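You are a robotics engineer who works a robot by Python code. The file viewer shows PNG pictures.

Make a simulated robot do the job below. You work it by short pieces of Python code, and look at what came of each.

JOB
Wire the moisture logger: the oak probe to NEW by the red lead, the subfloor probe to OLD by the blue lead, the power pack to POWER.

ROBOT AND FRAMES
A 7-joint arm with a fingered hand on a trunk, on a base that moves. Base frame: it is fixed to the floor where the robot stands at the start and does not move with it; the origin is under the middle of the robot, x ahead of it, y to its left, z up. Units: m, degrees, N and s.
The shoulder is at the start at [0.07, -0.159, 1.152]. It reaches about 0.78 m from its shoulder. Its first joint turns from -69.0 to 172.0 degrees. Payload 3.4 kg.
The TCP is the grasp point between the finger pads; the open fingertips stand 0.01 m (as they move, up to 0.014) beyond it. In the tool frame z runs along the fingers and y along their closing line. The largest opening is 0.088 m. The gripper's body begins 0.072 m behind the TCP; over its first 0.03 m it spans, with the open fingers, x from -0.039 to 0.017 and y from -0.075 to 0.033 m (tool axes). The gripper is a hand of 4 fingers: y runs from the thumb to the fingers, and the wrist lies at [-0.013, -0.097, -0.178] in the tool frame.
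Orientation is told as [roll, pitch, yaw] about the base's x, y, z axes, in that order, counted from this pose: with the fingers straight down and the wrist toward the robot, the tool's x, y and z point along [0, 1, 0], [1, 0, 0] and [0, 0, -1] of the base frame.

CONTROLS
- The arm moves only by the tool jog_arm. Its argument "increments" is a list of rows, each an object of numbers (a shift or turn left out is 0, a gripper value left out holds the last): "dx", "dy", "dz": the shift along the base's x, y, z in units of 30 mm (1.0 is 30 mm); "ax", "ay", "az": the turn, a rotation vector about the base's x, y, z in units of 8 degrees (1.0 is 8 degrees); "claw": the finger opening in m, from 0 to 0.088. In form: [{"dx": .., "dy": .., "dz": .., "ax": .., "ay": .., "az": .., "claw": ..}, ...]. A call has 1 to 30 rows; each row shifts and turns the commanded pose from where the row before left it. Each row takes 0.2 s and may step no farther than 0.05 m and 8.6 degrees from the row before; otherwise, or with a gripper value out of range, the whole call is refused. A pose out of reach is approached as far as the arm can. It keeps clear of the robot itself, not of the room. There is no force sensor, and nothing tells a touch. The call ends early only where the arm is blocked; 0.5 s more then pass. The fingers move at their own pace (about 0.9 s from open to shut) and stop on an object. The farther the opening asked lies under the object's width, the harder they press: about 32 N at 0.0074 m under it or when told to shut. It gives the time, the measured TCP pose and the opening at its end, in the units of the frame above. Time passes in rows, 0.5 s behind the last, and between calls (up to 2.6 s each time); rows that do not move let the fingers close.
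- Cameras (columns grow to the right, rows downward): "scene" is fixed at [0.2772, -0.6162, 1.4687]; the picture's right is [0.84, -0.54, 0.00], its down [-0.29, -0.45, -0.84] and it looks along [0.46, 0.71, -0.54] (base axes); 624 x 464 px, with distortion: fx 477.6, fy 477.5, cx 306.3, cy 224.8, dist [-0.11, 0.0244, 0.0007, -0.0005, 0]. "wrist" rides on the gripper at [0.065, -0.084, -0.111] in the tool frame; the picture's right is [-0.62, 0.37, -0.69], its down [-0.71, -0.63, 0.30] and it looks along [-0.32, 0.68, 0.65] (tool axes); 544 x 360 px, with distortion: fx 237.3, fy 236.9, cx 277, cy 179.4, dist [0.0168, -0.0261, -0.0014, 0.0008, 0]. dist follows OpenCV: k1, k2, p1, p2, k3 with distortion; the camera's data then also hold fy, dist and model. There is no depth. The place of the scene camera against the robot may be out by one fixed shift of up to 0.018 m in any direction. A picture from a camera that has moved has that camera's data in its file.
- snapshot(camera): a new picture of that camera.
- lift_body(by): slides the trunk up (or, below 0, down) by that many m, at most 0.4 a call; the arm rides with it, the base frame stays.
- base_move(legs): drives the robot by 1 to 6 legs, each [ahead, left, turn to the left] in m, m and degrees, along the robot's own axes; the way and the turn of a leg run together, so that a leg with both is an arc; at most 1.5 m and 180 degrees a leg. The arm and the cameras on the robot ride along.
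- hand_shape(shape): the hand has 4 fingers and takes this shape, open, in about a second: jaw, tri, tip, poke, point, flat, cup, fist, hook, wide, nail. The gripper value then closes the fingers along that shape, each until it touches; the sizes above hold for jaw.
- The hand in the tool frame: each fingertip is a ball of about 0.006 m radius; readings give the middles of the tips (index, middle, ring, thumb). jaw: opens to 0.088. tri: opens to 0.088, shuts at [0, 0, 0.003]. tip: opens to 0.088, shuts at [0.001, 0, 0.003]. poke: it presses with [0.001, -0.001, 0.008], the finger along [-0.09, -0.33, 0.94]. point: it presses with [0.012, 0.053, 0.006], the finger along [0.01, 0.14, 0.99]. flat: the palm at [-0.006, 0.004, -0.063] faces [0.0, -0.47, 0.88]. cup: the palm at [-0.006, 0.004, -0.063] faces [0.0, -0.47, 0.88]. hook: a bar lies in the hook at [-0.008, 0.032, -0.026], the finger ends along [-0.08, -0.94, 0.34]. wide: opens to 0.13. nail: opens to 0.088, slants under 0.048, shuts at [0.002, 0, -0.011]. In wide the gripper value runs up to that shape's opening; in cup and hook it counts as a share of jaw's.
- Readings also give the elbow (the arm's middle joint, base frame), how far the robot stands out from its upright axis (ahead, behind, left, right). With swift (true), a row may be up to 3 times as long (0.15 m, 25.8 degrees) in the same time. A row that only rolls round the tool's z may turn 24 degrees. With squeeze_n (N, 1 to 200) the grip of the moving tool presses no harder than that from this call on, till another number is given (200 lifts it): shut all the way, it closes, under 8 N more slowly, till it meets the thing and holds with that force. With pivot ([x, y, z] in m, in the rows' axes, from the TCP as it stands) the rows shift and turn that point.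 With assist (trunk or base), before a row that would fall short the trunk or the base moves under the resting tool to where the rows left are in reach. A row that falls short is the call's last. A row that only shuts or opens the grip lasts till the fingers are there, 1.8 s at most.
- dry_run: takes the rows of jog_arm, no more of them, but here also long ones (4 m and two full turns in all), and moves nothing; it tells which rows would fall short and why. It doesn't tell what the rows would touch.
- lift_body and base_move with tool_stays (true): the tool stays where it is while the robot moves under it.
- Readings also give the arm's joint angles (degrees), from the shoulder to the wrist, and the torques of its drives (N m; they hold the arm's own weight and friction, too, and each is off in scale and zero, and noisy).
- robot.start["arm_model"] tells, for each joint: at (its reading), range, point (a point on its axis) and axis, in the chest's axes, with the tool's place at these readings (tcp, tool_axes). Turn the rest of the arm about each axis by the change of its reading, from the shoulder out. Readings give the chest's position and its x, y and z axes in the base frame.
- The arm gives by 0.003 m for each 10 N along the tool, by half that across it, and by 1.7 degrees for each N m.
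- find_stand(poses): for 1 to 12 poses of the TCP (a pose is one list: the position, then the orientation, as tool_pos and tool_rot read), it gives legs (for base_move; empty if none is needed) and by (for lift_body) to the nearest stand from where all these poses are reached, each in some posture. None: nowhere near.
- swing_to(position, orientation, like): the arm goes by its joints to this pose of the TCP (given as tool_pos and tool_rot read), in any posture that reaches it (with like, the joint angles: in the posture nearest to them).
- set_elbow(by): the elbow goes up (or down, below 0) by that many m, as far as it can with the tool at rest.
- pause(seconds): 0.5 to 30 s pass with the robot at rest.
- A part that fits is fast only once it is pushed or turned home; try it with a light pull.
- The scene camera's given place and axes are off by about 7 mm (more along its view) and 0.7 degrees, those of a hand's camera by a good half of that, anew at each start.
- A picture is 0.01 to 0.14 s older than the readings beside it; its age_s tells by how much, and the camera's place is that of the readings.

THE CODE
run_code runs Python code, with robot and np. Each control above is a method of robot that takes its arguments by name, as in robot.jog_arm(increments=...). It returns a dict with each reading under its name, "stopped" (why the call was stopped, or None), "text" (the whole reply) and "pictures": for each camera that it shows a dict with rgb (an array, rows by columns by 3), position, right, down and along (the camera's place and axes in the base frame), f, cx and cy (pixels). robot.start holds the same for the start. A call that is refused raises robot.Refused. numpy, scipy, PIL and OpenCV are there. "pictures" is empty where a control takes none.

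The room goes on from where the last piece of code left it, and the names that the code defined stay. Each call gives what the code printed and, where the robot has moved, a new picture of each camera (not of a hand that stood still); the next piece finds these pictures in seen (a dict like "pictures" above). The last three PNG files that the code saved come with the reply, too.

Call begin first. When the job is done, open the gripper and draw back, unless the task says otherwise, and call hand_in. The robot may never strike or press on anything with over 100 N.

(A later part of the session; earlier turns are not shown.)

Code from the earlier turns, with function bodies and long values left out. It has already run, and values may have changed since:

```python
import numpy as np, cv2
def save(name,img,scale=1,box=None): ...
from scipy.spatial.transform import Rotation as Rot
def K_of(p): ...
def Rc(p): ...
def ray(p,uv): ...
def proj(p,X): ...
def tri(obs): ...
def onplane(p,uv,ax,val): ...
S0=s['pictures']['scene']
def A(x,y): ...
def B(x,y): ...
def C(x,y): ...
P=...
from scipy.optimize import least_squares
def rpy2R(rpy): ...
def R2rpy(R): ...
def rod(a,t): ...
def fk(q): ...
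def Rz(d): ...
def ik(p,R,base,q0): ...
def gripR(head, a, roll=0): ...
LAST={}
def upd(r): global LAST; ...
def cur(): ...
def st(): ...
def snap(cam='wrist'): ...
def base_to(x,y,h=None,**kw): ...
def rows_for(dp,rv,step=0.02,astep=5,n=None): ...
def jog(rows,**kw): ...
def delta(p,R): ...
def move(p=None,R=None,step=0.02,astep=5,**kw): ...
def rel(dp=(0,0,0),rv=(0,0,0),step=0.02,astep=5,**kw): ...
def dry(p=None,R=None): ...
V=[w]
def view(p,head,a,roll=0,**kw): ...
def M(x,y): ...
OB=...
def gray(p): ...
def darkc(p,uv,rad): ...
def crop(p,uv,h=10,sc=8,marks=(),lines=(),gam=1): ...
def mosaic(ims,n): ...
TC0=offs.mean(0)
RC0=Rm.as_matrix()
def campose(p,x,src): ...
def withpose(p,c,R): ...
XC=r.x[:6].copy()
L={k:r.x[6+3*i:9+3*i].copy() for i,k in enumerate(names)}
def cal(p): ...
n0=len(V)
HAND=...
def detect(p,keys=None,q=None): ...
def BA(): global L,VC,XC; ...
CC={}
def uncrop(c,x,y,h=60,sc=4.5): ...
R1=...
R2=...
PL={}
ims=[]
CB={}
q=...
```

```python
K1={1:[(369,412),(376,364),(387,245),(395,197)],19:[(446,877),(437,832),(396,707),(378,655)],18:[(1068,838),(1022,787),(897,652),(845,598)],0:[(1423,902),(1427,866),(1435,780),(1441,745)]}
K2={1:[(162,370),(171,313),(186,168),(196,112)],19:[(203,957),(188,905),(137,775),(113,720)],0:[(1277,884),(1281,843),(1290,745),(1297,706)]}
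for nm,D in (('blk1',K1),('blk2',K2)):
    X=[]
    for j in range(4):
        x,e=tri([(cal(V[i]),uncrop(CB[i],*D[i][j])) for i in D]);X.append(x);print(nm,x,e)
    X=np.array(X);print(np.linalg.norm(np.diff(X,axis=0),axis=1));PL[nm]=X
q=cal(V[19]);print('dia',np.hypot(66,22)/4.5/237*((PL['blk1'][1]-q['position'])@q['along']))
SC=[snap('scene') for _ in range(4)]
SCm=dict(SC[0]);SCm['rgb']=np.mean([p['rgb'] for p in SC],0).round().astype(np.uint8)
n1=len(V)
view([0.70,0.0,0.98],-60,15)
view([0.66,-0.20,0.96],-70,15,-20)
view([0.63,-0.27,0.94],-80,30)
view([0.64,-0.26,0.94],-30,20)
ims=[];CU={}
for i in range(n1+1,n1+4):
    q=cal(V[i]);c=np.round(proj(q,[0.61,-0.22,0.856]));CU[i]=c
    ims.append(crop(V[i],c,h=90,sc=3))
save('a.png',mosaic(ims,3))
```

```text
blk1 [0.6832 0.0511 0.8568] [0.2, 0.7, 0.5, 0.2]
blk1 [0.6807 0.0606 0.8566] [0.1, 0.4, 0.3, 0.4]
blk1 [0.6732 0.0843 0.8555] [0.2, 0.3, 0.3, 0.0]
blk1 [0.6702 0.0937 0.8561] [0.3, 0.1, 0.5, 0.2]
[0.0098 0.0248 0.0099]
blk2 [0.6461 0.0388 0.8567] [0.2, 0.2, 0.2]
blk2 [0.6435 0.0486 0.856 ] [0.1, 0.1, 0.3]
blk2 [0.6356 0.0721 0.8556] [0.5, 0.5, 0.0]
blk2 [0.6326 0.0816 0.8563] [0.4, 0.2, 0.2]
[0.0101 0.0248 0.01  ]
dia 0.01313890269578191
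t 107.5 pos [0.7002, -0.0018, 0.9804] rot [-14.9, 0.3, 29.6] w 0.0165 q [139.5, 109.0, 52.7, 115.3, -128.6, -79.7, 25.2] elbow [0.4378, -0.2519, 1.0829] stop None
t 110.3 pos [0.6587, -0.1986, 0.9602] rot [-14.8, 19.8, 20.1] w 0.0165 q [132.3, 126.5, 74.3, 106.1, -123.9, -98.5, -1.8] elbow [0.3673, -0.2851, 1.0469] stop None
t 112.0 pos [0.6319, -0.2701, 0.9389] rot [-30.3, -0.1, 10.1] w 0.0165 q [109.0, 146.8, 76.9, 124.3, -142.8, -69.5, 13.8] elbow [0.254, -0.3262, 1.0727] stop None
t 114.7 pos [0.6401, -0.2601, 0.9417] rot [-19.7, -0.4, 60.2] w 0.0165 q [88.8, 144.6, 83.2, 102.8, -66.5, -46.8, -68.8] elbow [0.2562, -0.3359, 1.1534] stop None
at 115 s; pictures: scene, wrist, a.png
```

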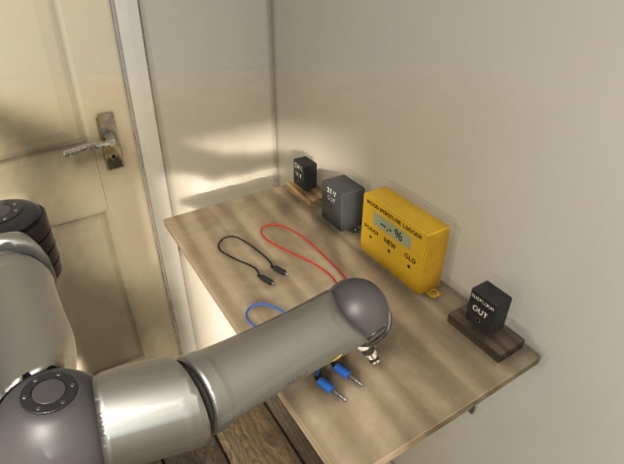

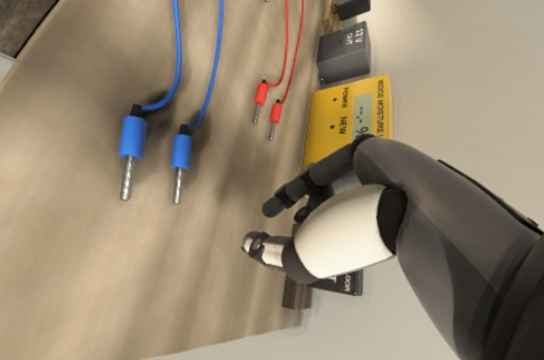

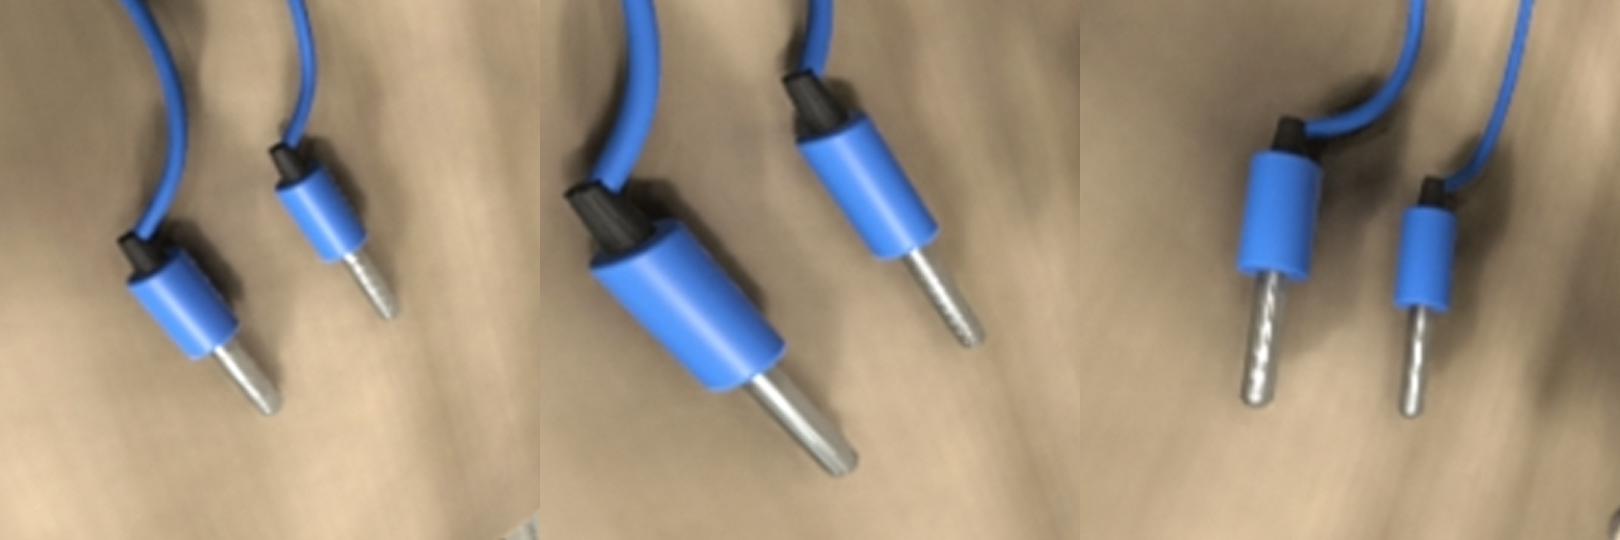

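```python
i1,i2,i3=n1+1,n1+2,n1+3
B1={i1:[(393,319),(345,249),(301,179),(281,148)],i2:[(975,347),(907,240),(832,131),(798,76)],i3:[(1411,417),(1421,304),(1429,214),(1433,181)]}
B2={i1:[(274,415),(215,340),(156,267),(131,237)],i2:[(850,474),(745,364),(636,245),(585,189)],i3:[(1255,407),(1272,271),(1287,161),(1293,122)]}
for nm,D in (('blue1',B1),('blue2',B2)):
    X=[]
    for j in range(4):
        x,e=tri([(cal(V[i]),uncrop(CU[i],*D[i][j],90,3)) for i in D]);X.append(x);print(nm,x,e)
    X=np.array(X);print(np.linalg.norm(np.diff(X,axis=0),axis=1));PL[nm]=X
DIM={'red':dict(Lp=.030,rp=.00318,Lb=.0255,rb=.0072),'blk':dict(Lp=.0098,rp=.00275,Lb=.025,rb=.006)};DIM['blu']=DIM['red']
def basis(u):
    a=np.cross(u,[0.1,0.2,1.]);a/=np.linalg.norm(a);return a,np.cross(u,a)
TH=np.linspace(0,2*np.pi,33)
def circ(c,u,r):
    a,b=basis(u);return c+r*(np.cos(TH)[:,None]*a+np.sin(TH)[:,None]*b)
def hull(pts):
    h=cv2.convexHull(pts.astype(np.float32))[:,0];return np.vstack([h,h[:1]])
def outline(q,F,u,d):
    body=hull(proj(q,np.vstack([circ(F,u,d['rb']),circ(F-u*d['Lb'],u,d['rb'])])))
    rp=d['rp'];pin=hull(proj(q,np.vstack([circ(F,u,rp),circ(F+u*(d['Lp']-rp*.6),u,rp),circ(F+u*d['Lp'],u,rp*.5)])))
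    rel=hull(proj(q,np.vstack([circ(F-u*d['Lb'],u,.004),circ(F-u*(d['Lb']+.01),u,.0028)])))
    return [body,pin,rel]
def Fu(X):
    u=X[0]-X[3];u/=np.linalg.norm(u);return X[1],u
obs=[]
for k in ['POWER','NEW','OLD','12V']:
    uv={'POWER':A(442,428),'NEW':A(516,484),'OLD':A(594,546),'12V':A(284,305)}[k];obs.append((L[k],darkc(SCm,uv,2.2)))
obs.append((L['SUB'],darkc(SCm,A(870,760),1.8)))
def chroma(p,col):
    I=p['rgb'].astype(float)
    return I[...,0]-I[...,1] if col=='red' else (I[...,2]-I[...,0] if col=='blu' else -I.mean(2))
for k,nm in (('red1','red1'),('red2','red2'),('blue1','blue1'),('blue2','blue2'),('blk1','blk1'),('blk2','blk2')):
    obs.append((PL[k][0],np.array(P[nm+'tip'][0])));obs.append((PL[k][3],np.array(P[nm+'back'][0])))
def scal(p,x=None):
    x=XS if x is None else x
    return withpose(p,S0['position']+x[:3],Rot.from_rotvec(x[3:6]).as_matrix()@Rc(S0))
def f(x): return np.r_[np.concatenate([(proj(scal(SCm,x),X)-uv)*(4 if i<5 else 1) for i,(X,uv) in enumerate(obs)]),x[:3]/.015,x[3:]/.015]
r=least_squares(f,np.zeros(6),x_scale=.001);XS=r.x;print(XS[:3],np.degrees(XS[3:]),r.fun)
q=scal(SCm)
save('a.png',mosaic([crop(q,proj(q,PL[k][1]),h=22,sc=10,lines=outline(q,*Fu(PL[k]),DIM[k[:3]])) for k in PL],3))
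save('b.png',mosaic([crop(q,proj(q,L[k]),h=12,sc=12,marks=[proj(q,L[k])],gam=.7) for k in L],3))
```

```text
blue1 [ 0.6355 -0.2501  0.8591] [0.1, 0.7, 0.7]
blue1 [ 0.6289 -0.2212  0.8598] [0.3, 0.4, 0.1]
blue1 [ 0.6239 -0.197   0.859 ] [0.5, 0.5, 0.3]
blue1 [ 0.6223 -0.187   0.8582] [0.2, 0.3, 0.2]
[0.0297 0.0247 0.0101]
blue2 [ 0.5978 -0.2588  0.8598] [0.3, 0.2, 0.5]
blue2 [ 0.5917 -0.2298  0.8592] [0.3, 0.4, 0.2]
blue2 [ 0.5864 -0.205   0.8592] [0.2, 0.3, 0.1]
blue2 [ 0.5844 -0.1955  0.8588] [0.1, 0.3, 0.3]
[0.0296 0.0253 0.0097]
[ 0.0248  0.0107 -0.0078] [-0.0015  0.2293 -0.4895] [ 0.0438  0.4201  0.0999  0.4081  0.3885  0.2654 -0.1956 -0.7997 -0.2182 -0.3848  0.5133  0.6455 -0.8872 -0.2942  1.0421  1.1749 -0.235   0.1628  0.1815
  0.06   -0.4797 -0.7431  0.0634 -0.343  -0.435  -1.0304  0.2629  0.2949 -0.7923 -0.2347  0.8883  0.3417 -0.4911  0.4663  1.652   0.7146 -0.5179 -0.0017
  0.2668 -0.5695]
at 115 s; pictures: a.png, b.png
```

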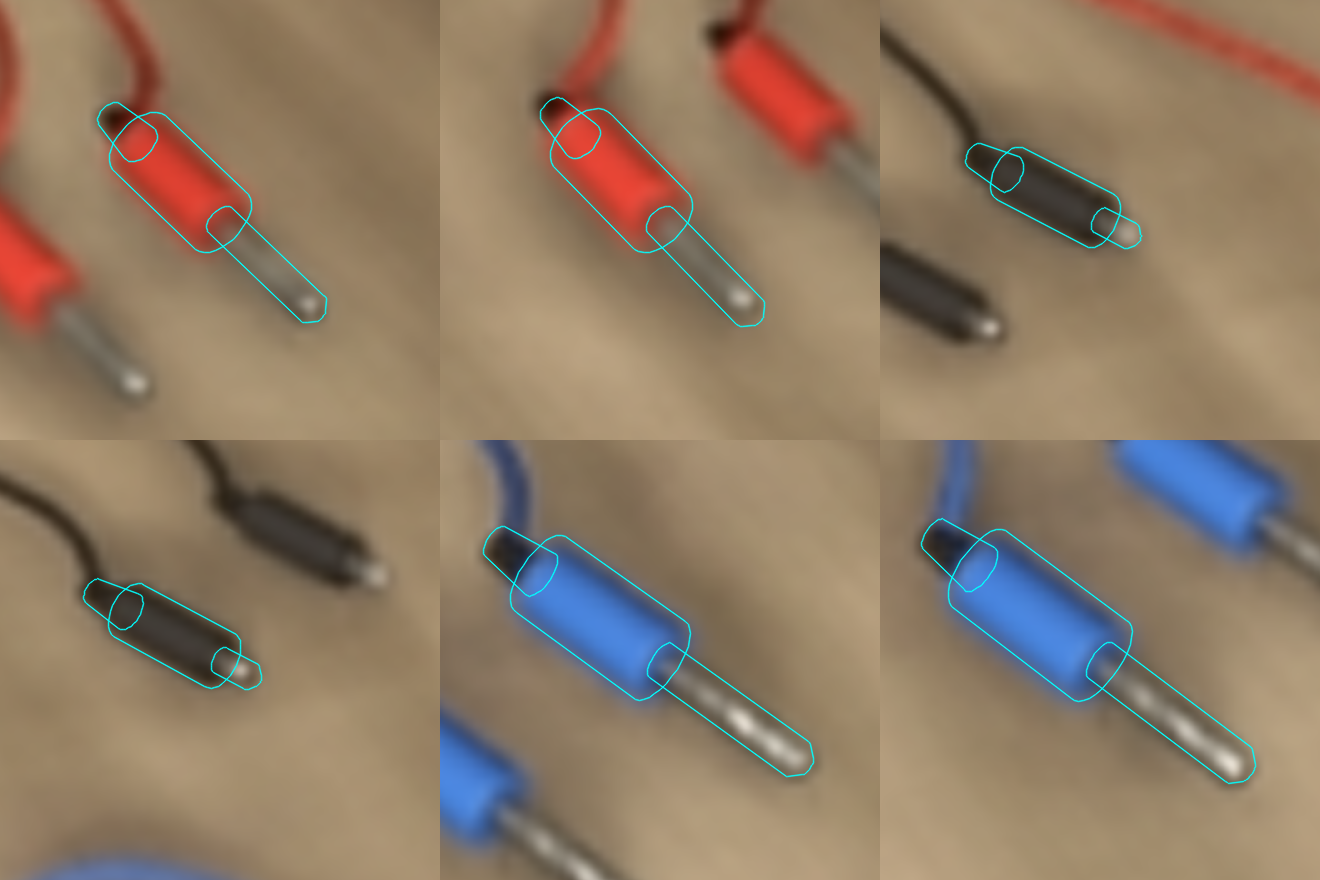

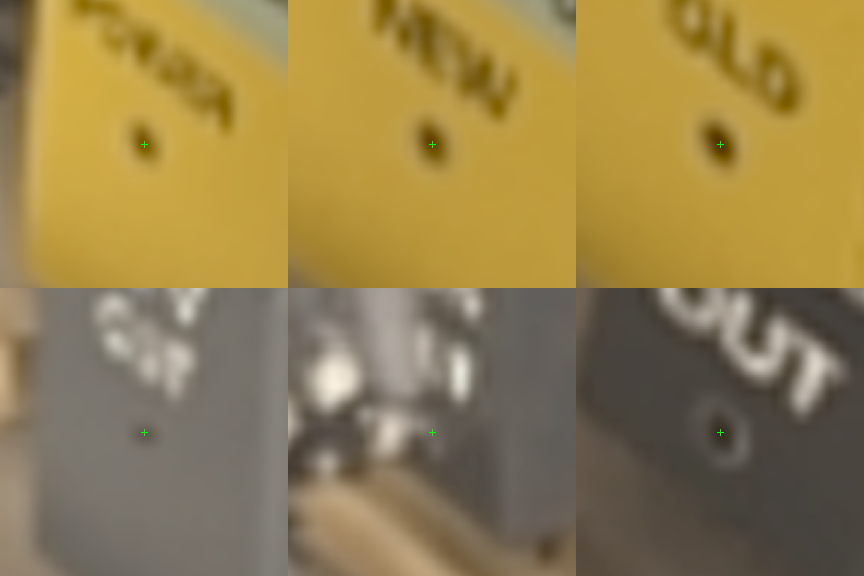

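```python
def toolcam(p): return withpose(p,TC0+XC[:3],Rot.from_rotvec(XC[3:6]).as_matrix()@RC0)
q=toolcam(V[12]);ims=[]
tips=np.mean([p['tips'] for p in V[1:]],0);print(tips)
for kind,g in (('red',0.016),('blk',0.016)):
  for a in (35,45,55):
    u=np.array([-np.cos(np.radians(a)),0,np.sin(np.radians(a))]);G=np.array([0,0,.003]);F=G+u*g
    ls=outline(q,F,u,DIM[kind])
    for t in tips[[0,3]]:
        ls.append(proj(q,circ(t,(t-q['position'])/np.linalg.norm(t-q['position']),.006)))
    ims.append(crop(q,(265,232),h=50,sc=5,lines=ls))
save('a.png',mosaic(ims,3))
```

```text
[[ 0.0004  0.0123  0.0028]
 [-0.0073 -0.0025 -0.0384]
 [-0.0205 -0.0067 -0.047 ]
 [ 0.0003 -0.0138  0.0021]]
at 115 s; pictures: a.png
```

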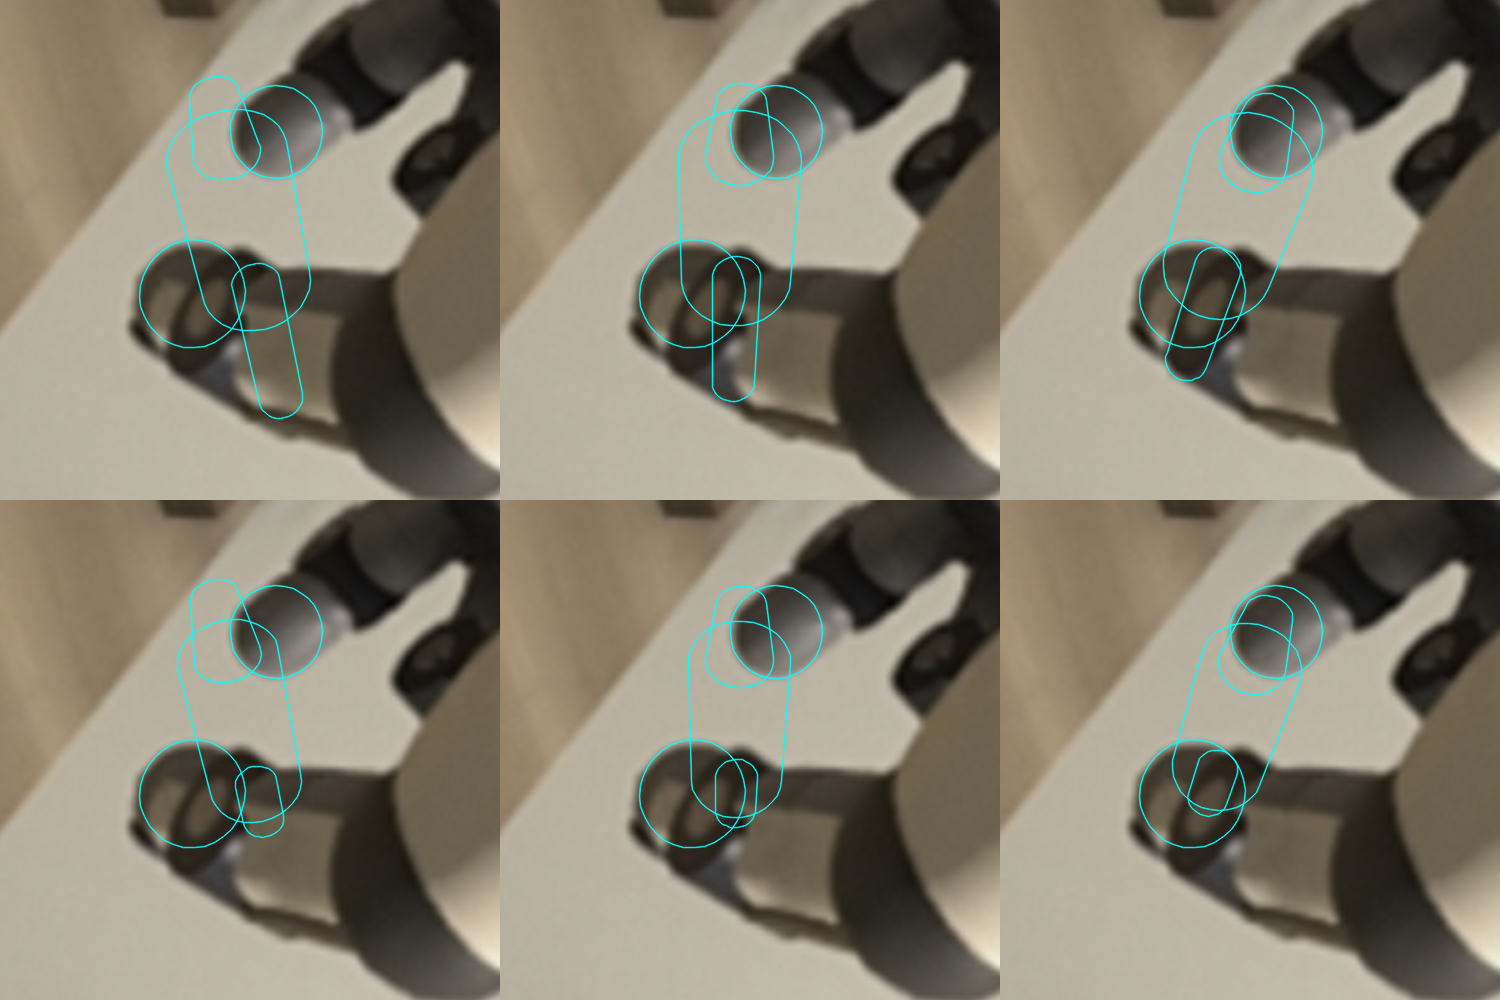

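```python
def tpose(p):
    R1=Rc(p)@RC0.T;return (p['position']-R1@TC0+p['tp'])/2,Rot.from_matrix([R1,p['tR']]).mean().as_matrix()
def est(): 
    p=snap();return tpose(p)+(p,)
def fine(p,R,step=0.01,astep=4,**kw):
    p0,Rr,_=est()
    ok=rel(np.array(p)-p0,Rot.from_matrix(R@Rr.T).as_rotvec(degrees=True),step,astep,**kw);return ok
GM=np.array([0.0003,-0.0007,0.0025])
def grip_pose(F,u,g,a,z=None):
    G=F-u*g
    if z: G[2]=z
    R=gripR(np.degrees(np.arctan2(u[1],u[0])),a);return G-R@GM,R
def tipcircles(q,p):
    tp,tR=tpose(p);out=[]
    for t in p['tips'][[0,3]]:
        t=tp+tR@t;out.append(proj(q,circ(t,(t-q['position'])/np.linalg.norm(t-q['position']),.006)))
    return out
F,u=Fu(PL['red1']);u[2]=0;u/=np.linalg.norm(u);F=F.copy();F[2]=.857
gp,gR=grip_pose(F,u,0.015,40,0.8575);print(gp,R2rpy(gR))
move([0.72,-0.12,0.96],gripR(-70,35));upd(robot.set_elbow(by=0.08));st()
jog([{'claw':0.027}])
move(gp+[0,0,0.04],gR);st()
fine(gp+[0,0,0.022],gR);st()
w=snap();sc=snap('scene');q=cal(w);qs=scal(sc)
save('a.png',np.hstack([crop(q,proj(q,F),h=70,sc=5,lines=outline(q,F,u,DIM['red'])+tipcircles(q,w)),crop(qs,proj(qs,F),h=70,sc=5,lines=outline(qs,F,u,DIM['red'])+tipcircles(qs,w))]))
```

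```text
[ 0.7494 -0.0828  0.8596] [-40.       0.      -1.6784]
t 118.6 pos [0.7203, -0.1199, 0.9588] rot [-35.1, 0.2, 19.6] w 0.0165 q [27.9, 118.9, 124.5, 115.8, -134.0, -56.0, 54.6] elbow [0.4202, -0.2491, 1.2553] stop None
t 121.0 pos [0.7495, -0.0836, 0.9002] rot [-40.2, 0.3, -1.7] w 0.029 q [33.5, 85.8, 130.5, 94.8, -145.9, -89.4, 54.6] elbow [0.489, -0.1991, 1.1273] stop None
t 121.9 pos [0.7483, -0.0829, 0.8816] rot [-39.8, 0.0, -1.7] w 0.029 q [32.8, 84.6, 128.8, 93.7, -146.9, -87.6, 56.8] elbow [0.4867, -0.1979, 1.1193] stop None
at 122 s; pictures: scene, wrist, a.png
```

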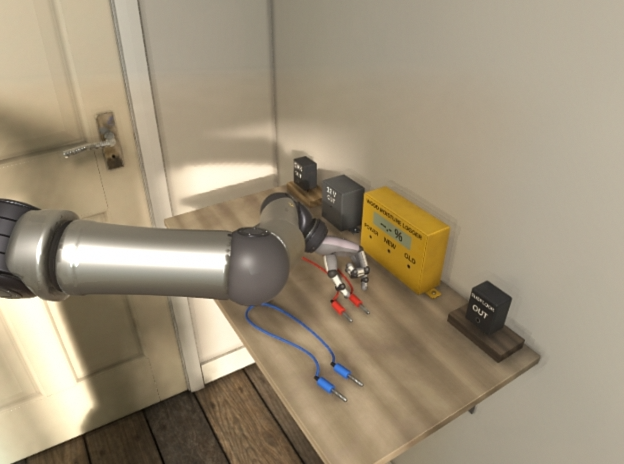

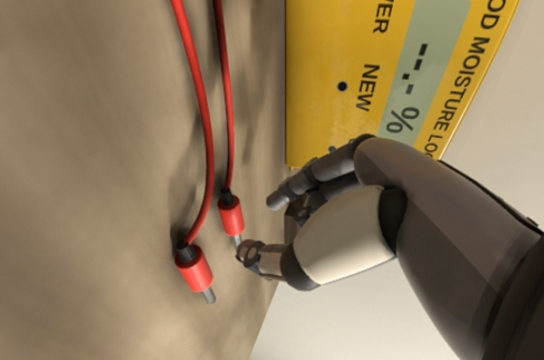

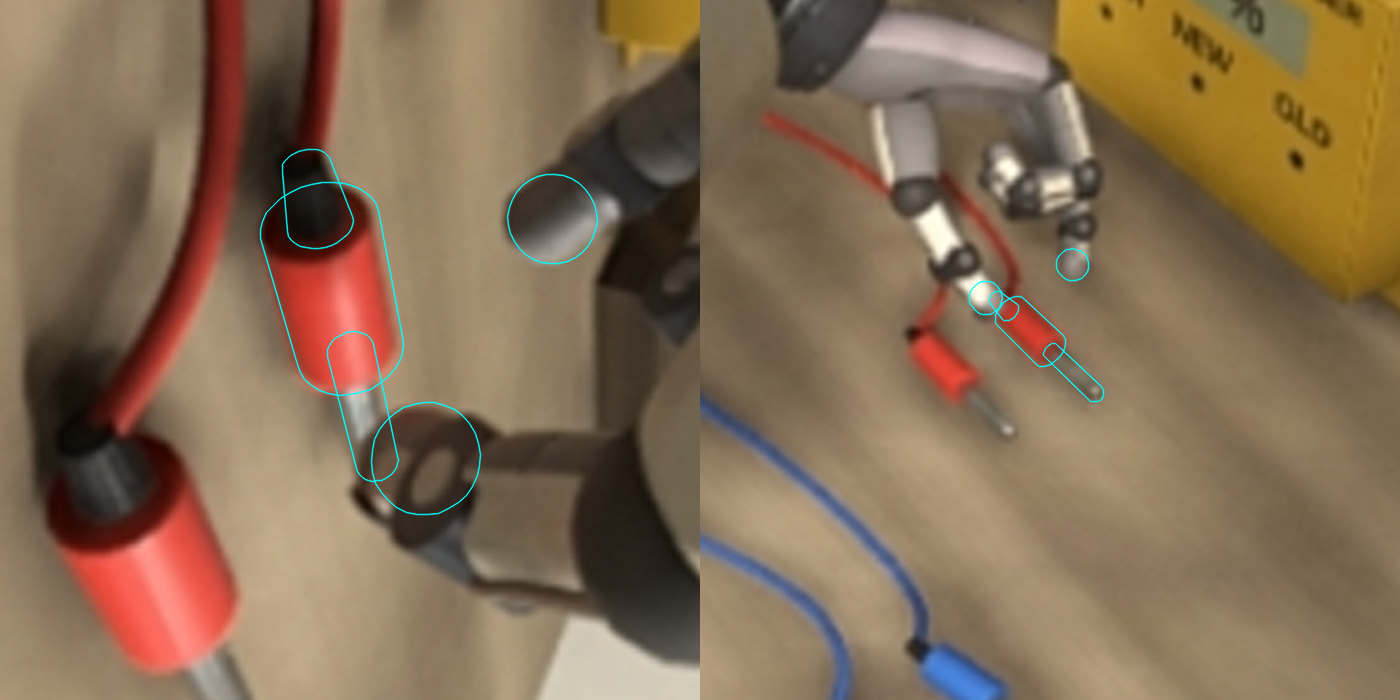

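```python
DIM['red']=dict(Lp=.030,rp=.00318,Lb=.0255,rb=.0069)
def show(F,u,kind,name='a.png',h=(50,25),marks=(),gam=.8,frame='world'):
    global w,sc
    w=snap();sc=snap('scene');q=cal(w);qs=scal(sc)
    if frame=='tool':
        tp,tR=tpose(w);F=tp+tR@F;u=tR@u
    ims=[]
    for c,hh in ((q,h[0]),(qs,h[1])):
        mk=[proj(c,m) for m in marks]
        ims.append([crop(c,proj(c,F),h=hh,sc=250/hh,gam=gam),crop(c,proj(c,F),h=hh,sc=250/hh,lines=outline(c,F,u,DIM[kind])+tipcircles(c,w),marks=mk,gam=gam)])
    save(name,mosaic([ims[0][0],ims[1][0],ims[0][1],ims[1][1]],2))
fine(gp,gR,step=0.006);st()
show(F,u,'red','a.png');print(tpose(w)[0],gp)
jog([{'claw':0.0}],squeeze_n=20);st();print(LAST['fingertips'])
show(F,u,'red','b.png');print(tpose(w)[0],gp)
```

```text
t 123.0 pos [0.75, -0.0832, 0.8589] rot [-40.1, -0.3, -1.7] w 0.0291 q [38.7, 83.0, 119.4, 91.4, -148.0, -85.5, 59.5] elbow [0.4906, -0.1907, 1.1137] stop None
[ 0.75   -0.0829  0.8592] [ 0.7494 -0.0828  0.8596]
t 123.8 pos [0.7501, -0.0829, 0.8588] rot [-40.1, -0.3, -1.7] w 0.0175 q [38.7, 82.9, 119.4, 91.4, -148.0, -85.4, 59.5] elbow [0.4906, -0.1907, 1.1137] stop None
[[-0.0004, 0.014, 0.0034], [-0.0068, -0.0035, -0.0396], [-0.0205, -0.0067, -0.047], [-0.0007, -0.014, 0.0029]]
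[ 0.7501 -0.0826  0.8591] [ 0.7494 -0.0828  0.8596]
at 124 s; pictures: scene, wrist, a.png, b.png
```

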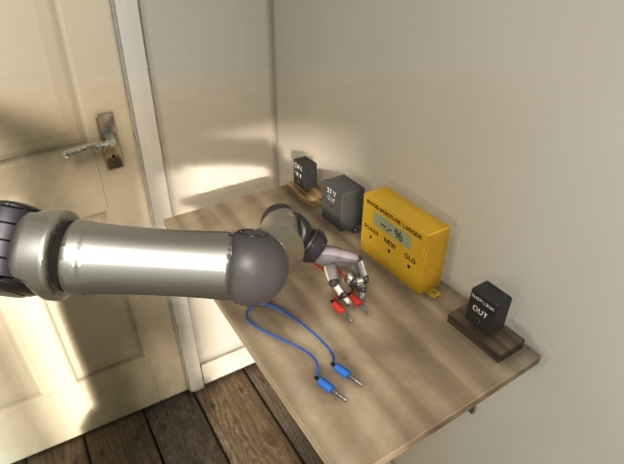

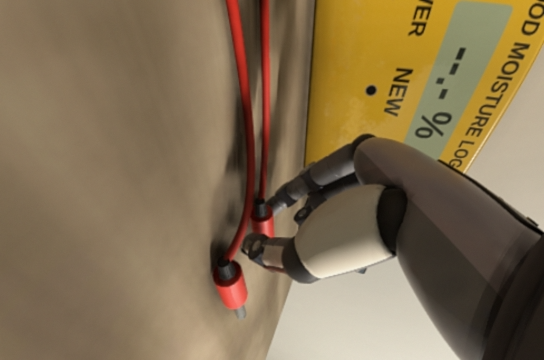

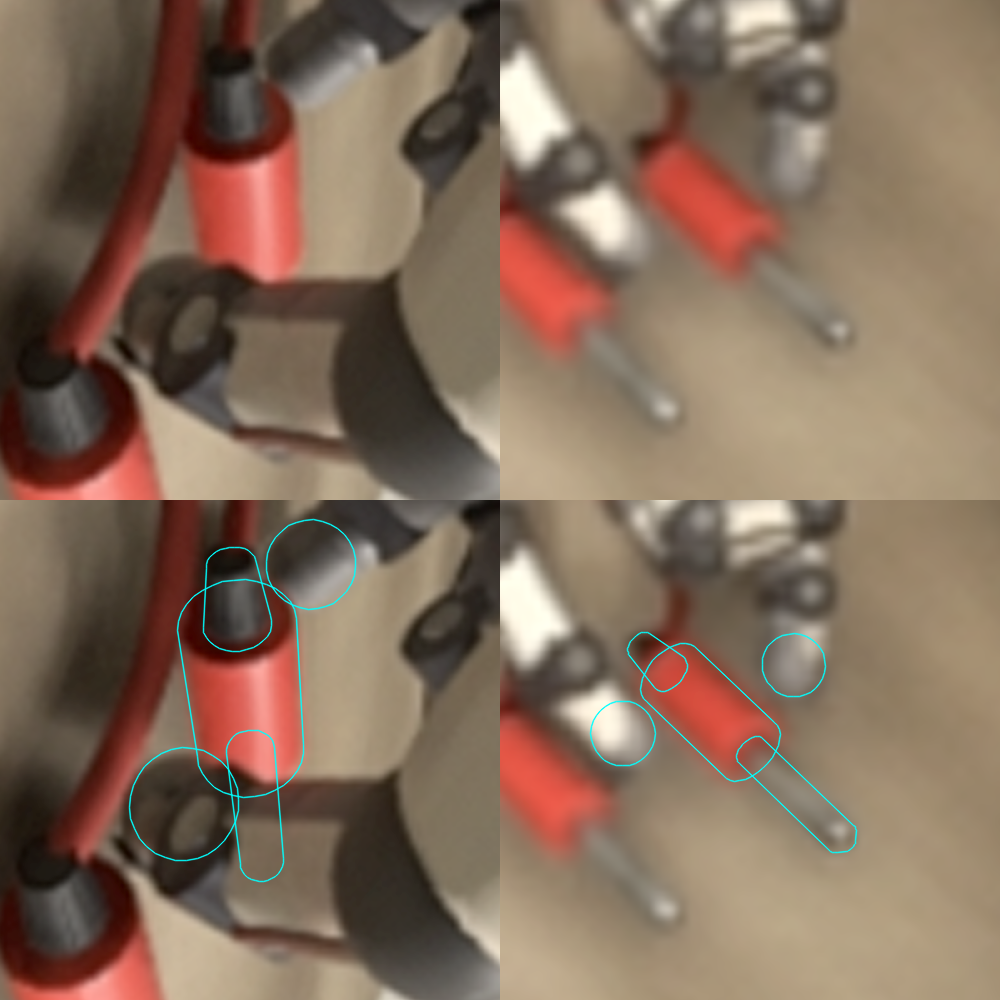

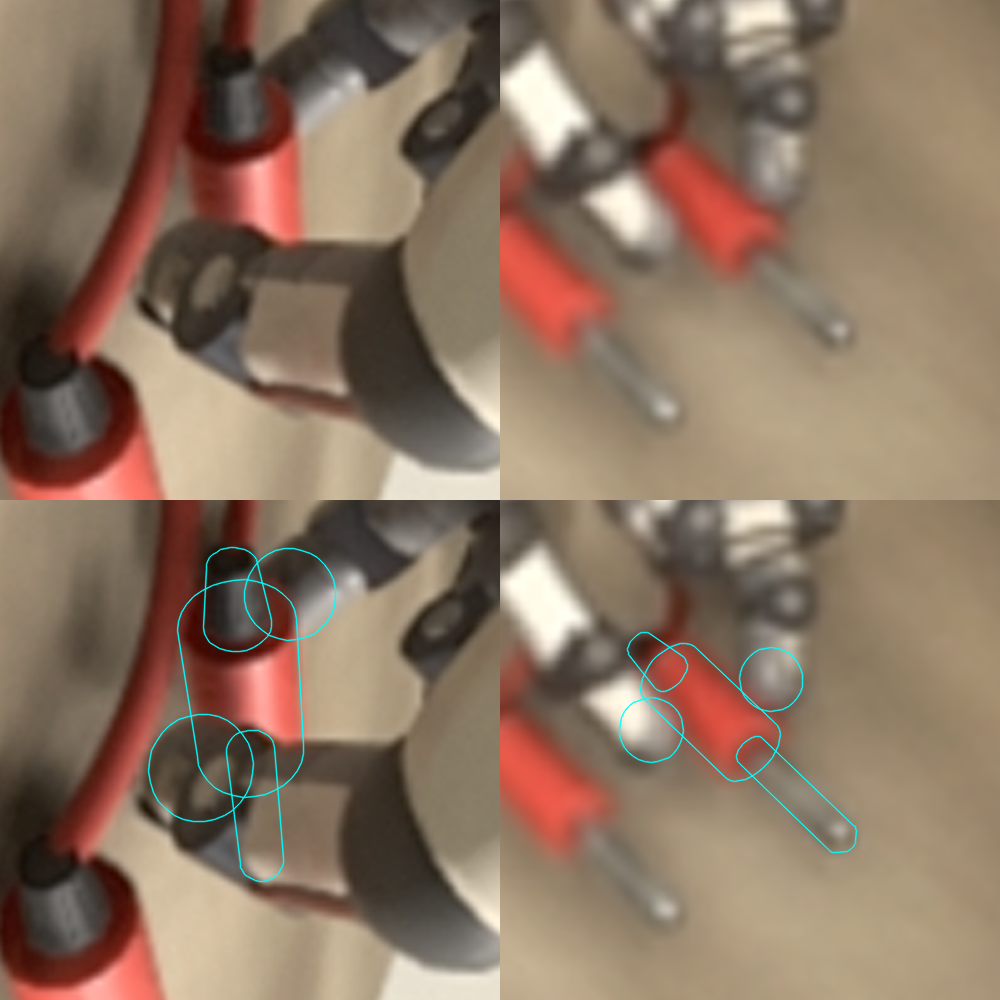

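```python
jog([{'claw':0.0},{},{},{}]);st();print(LAST['fingertips'],LAST['joint torques'])
upd(robot.pause(seconds=1));st();print(LAST['fingertips'])
show(F,u,'red','b.png');print(tpose(w)[0],gp)
```

```text
t 125.6 pos [0.7495, -0.083, 0.8589] rot [-40.1, -0.4, -1.6] w 0.0117 q [38.6, 83.0, 119.4, 91.6, -148.0, -85.5, 59.6] elbow [0.4897, -0.1937, 1.1151] stop None
[[0.0015, 0.0106, 0.0031], [-0.0068, -0.0019, -0.0485], [-0.0215, -0.0037, -0.0554], [0.0001, -0.0113, 0.0016]] [5.28, 8.42, 4.77, 0.26, -0.18, -0.09, 0.01]
t 126.6 pos [0.7496, -0.0831, 0.8589] rot [-40.1, -0.4, -1.6] w 0.0117 q [38.6, 83.0, 119.4, 91.6, -148.0, -85.5, 59.6] elbow [0.4897, -0.1937, 1.1151] stop None
[[0.0015, 0.0106, 0.0031], [-0.0072, -0.0027, -0.0501], [-0.0215, -0.0037, -0.0554], [0.0001, -0.0113, 0.0016]]
[ 0.7496 -0.0828  0.8592] [ 0.7494 -0.0828  0.8596]
at 127 s; pictures: scene, wrist, b.png
```

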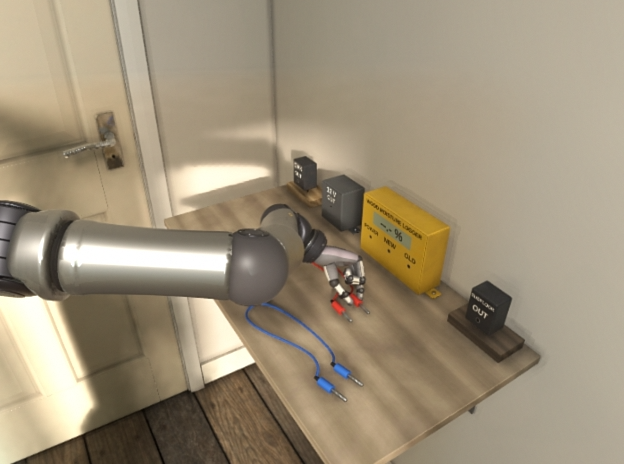

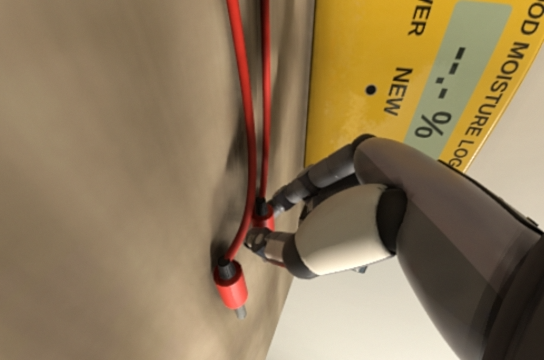

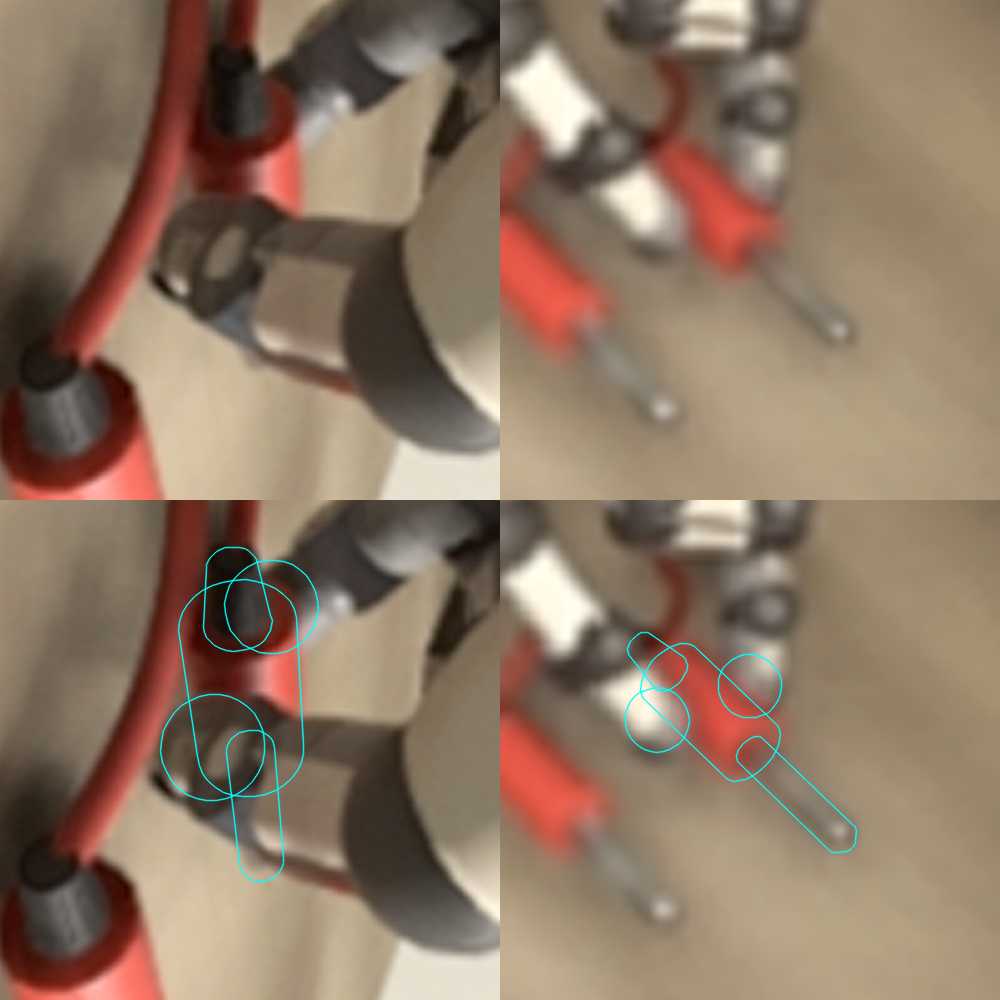

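```python
tp,tR=tpose(w);Ft=tR.T@(F-tp);ut=tR.T@u;print(Ft,ut)
rel([0,0,0.045],step=0.008);st();print(LAST['fingertips'])
show(Ft,ut,'red','a.png',frame='tool');HV=[(w,sc)]
```

```text
[-0.0112 -0.0009  0.0122] [-0.7648 -0.0002  0.6443]
t 128.5 pos [0.7482, -0.0842, 0.9055] rot [-39.9, -0.4, -1.7] w 0.0117 q [42.9, 86.9, 120.6, 95.6, -145.2, -89.1, 55.5] elbow [0.486, -0.2013, 1.1299] stop None
[[0.0015, 0.0106, 0.0031], [-0.0072, -0.0027, -0.0501], [-0.0215, -0.0037, -0.0554], [0.0001, -0.0113, 0.0016]]
at 128 s; pictures: scene, wrist, a.png
```

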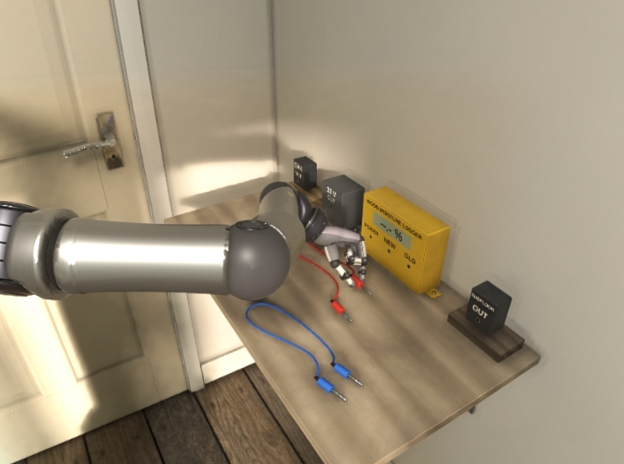

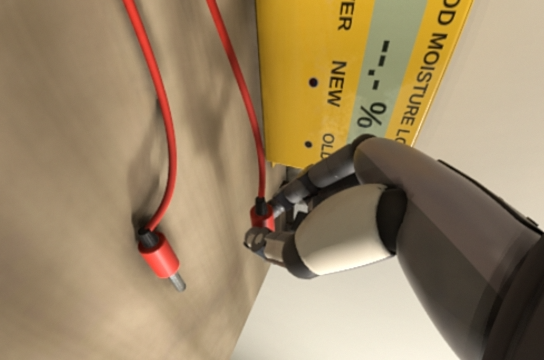

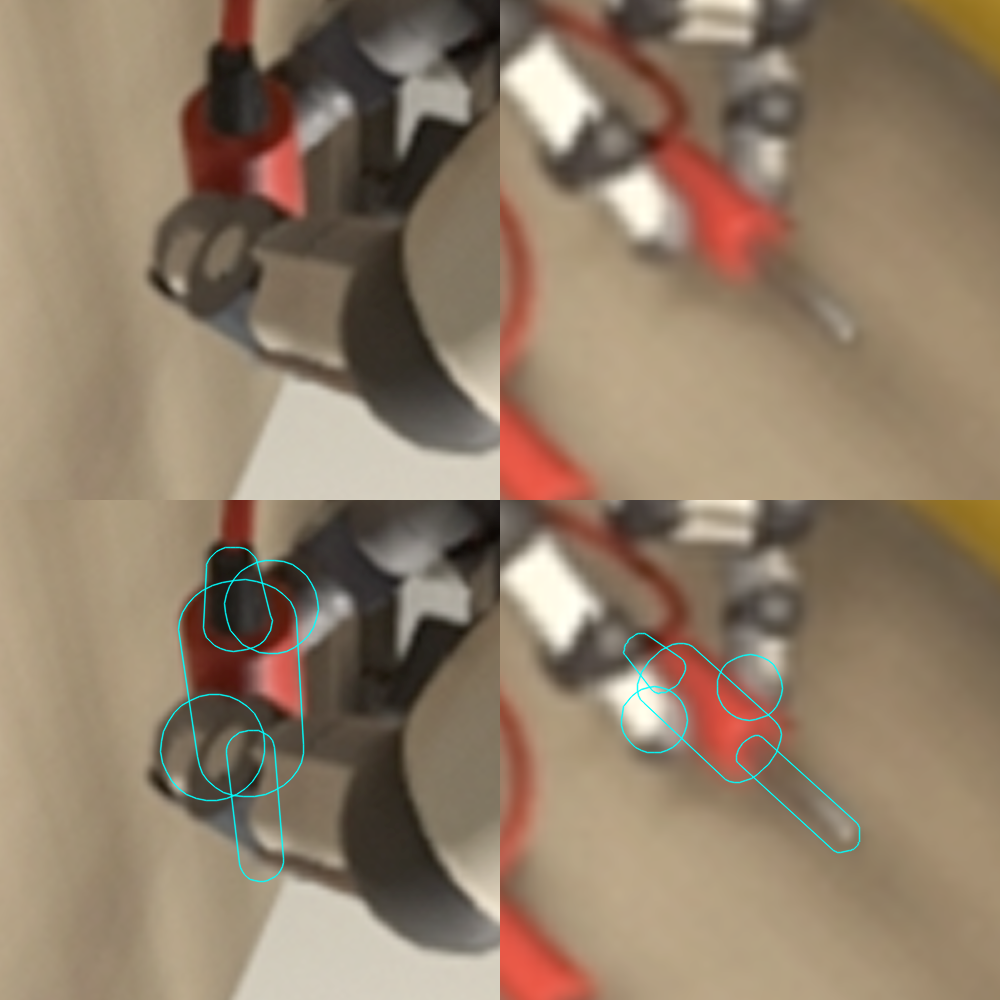

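```python
HEAD=-1.85
NV=Rz(HEAD)@np.array([1.,0,0]);YV=Rz(HEAD)@np.array([0,1.,0]);ZV=np.array([0,0,1.])
def holdR(head,roll=0,pitch=0):
    y=np.array([0,1.,0])-ut*ut[1];y/=np.linalg.norm(y);T=np.array([ut,y,np.cross(ut,y)]).T
    return Rz(head)@rod(np.array([0,1.,0]),np.radians(pitch))@rod(np.array([1.,0,0]),np.radians(roll))@T.T
def tip_t(): return Ft+ut*DIM[KIND]['Lp']
def sock_pose(k,gap,dy=0,dz=0,roll=0,head=None,pitch=0):
    R=holdR(HEAD if head is None else head,roll,pitch);return L[k]-NV*gap+YV*dy+ZV*dz-R@tip_t(),R
KIND='red'
move([0.765,-0.065,0.915],holdR(-50),step=.01,astep=4);st()
show(Ft,ut,KIND,'a.png',frame='tool');HV.append((w,sc))
move(*sock_pose('NEW',0.025,roll=-20),step=.01,astep=4);st()
show(Ft,ut,KIND,'b.png',frame='tool',marks=[L['NEW']]);HV.append((w,sc))
```

```text
t 131.3 pos [0.7643, -0.0653, 0.9139] rot [-40.5, 0.2, 40.0] w 0.0118 q [35.9, 104.6, 117.7, 107.1, -148.6, -47.9, 40.4] elbow [0.4532, -0.2438, 1.1924] stop None
t 134.4 pos [0.7956, -0.04, 0.8995] rot [-40.0, 20.0, 88.3] w 0.0113 q [26.3, 101.0, 128.7, 88.9, -88.4, -27.9, -60.8] elbow [0.4651, -0.2271, 1.1836] stop None
at 134 s; pictures: scene, wrist, a.png, b.png
```

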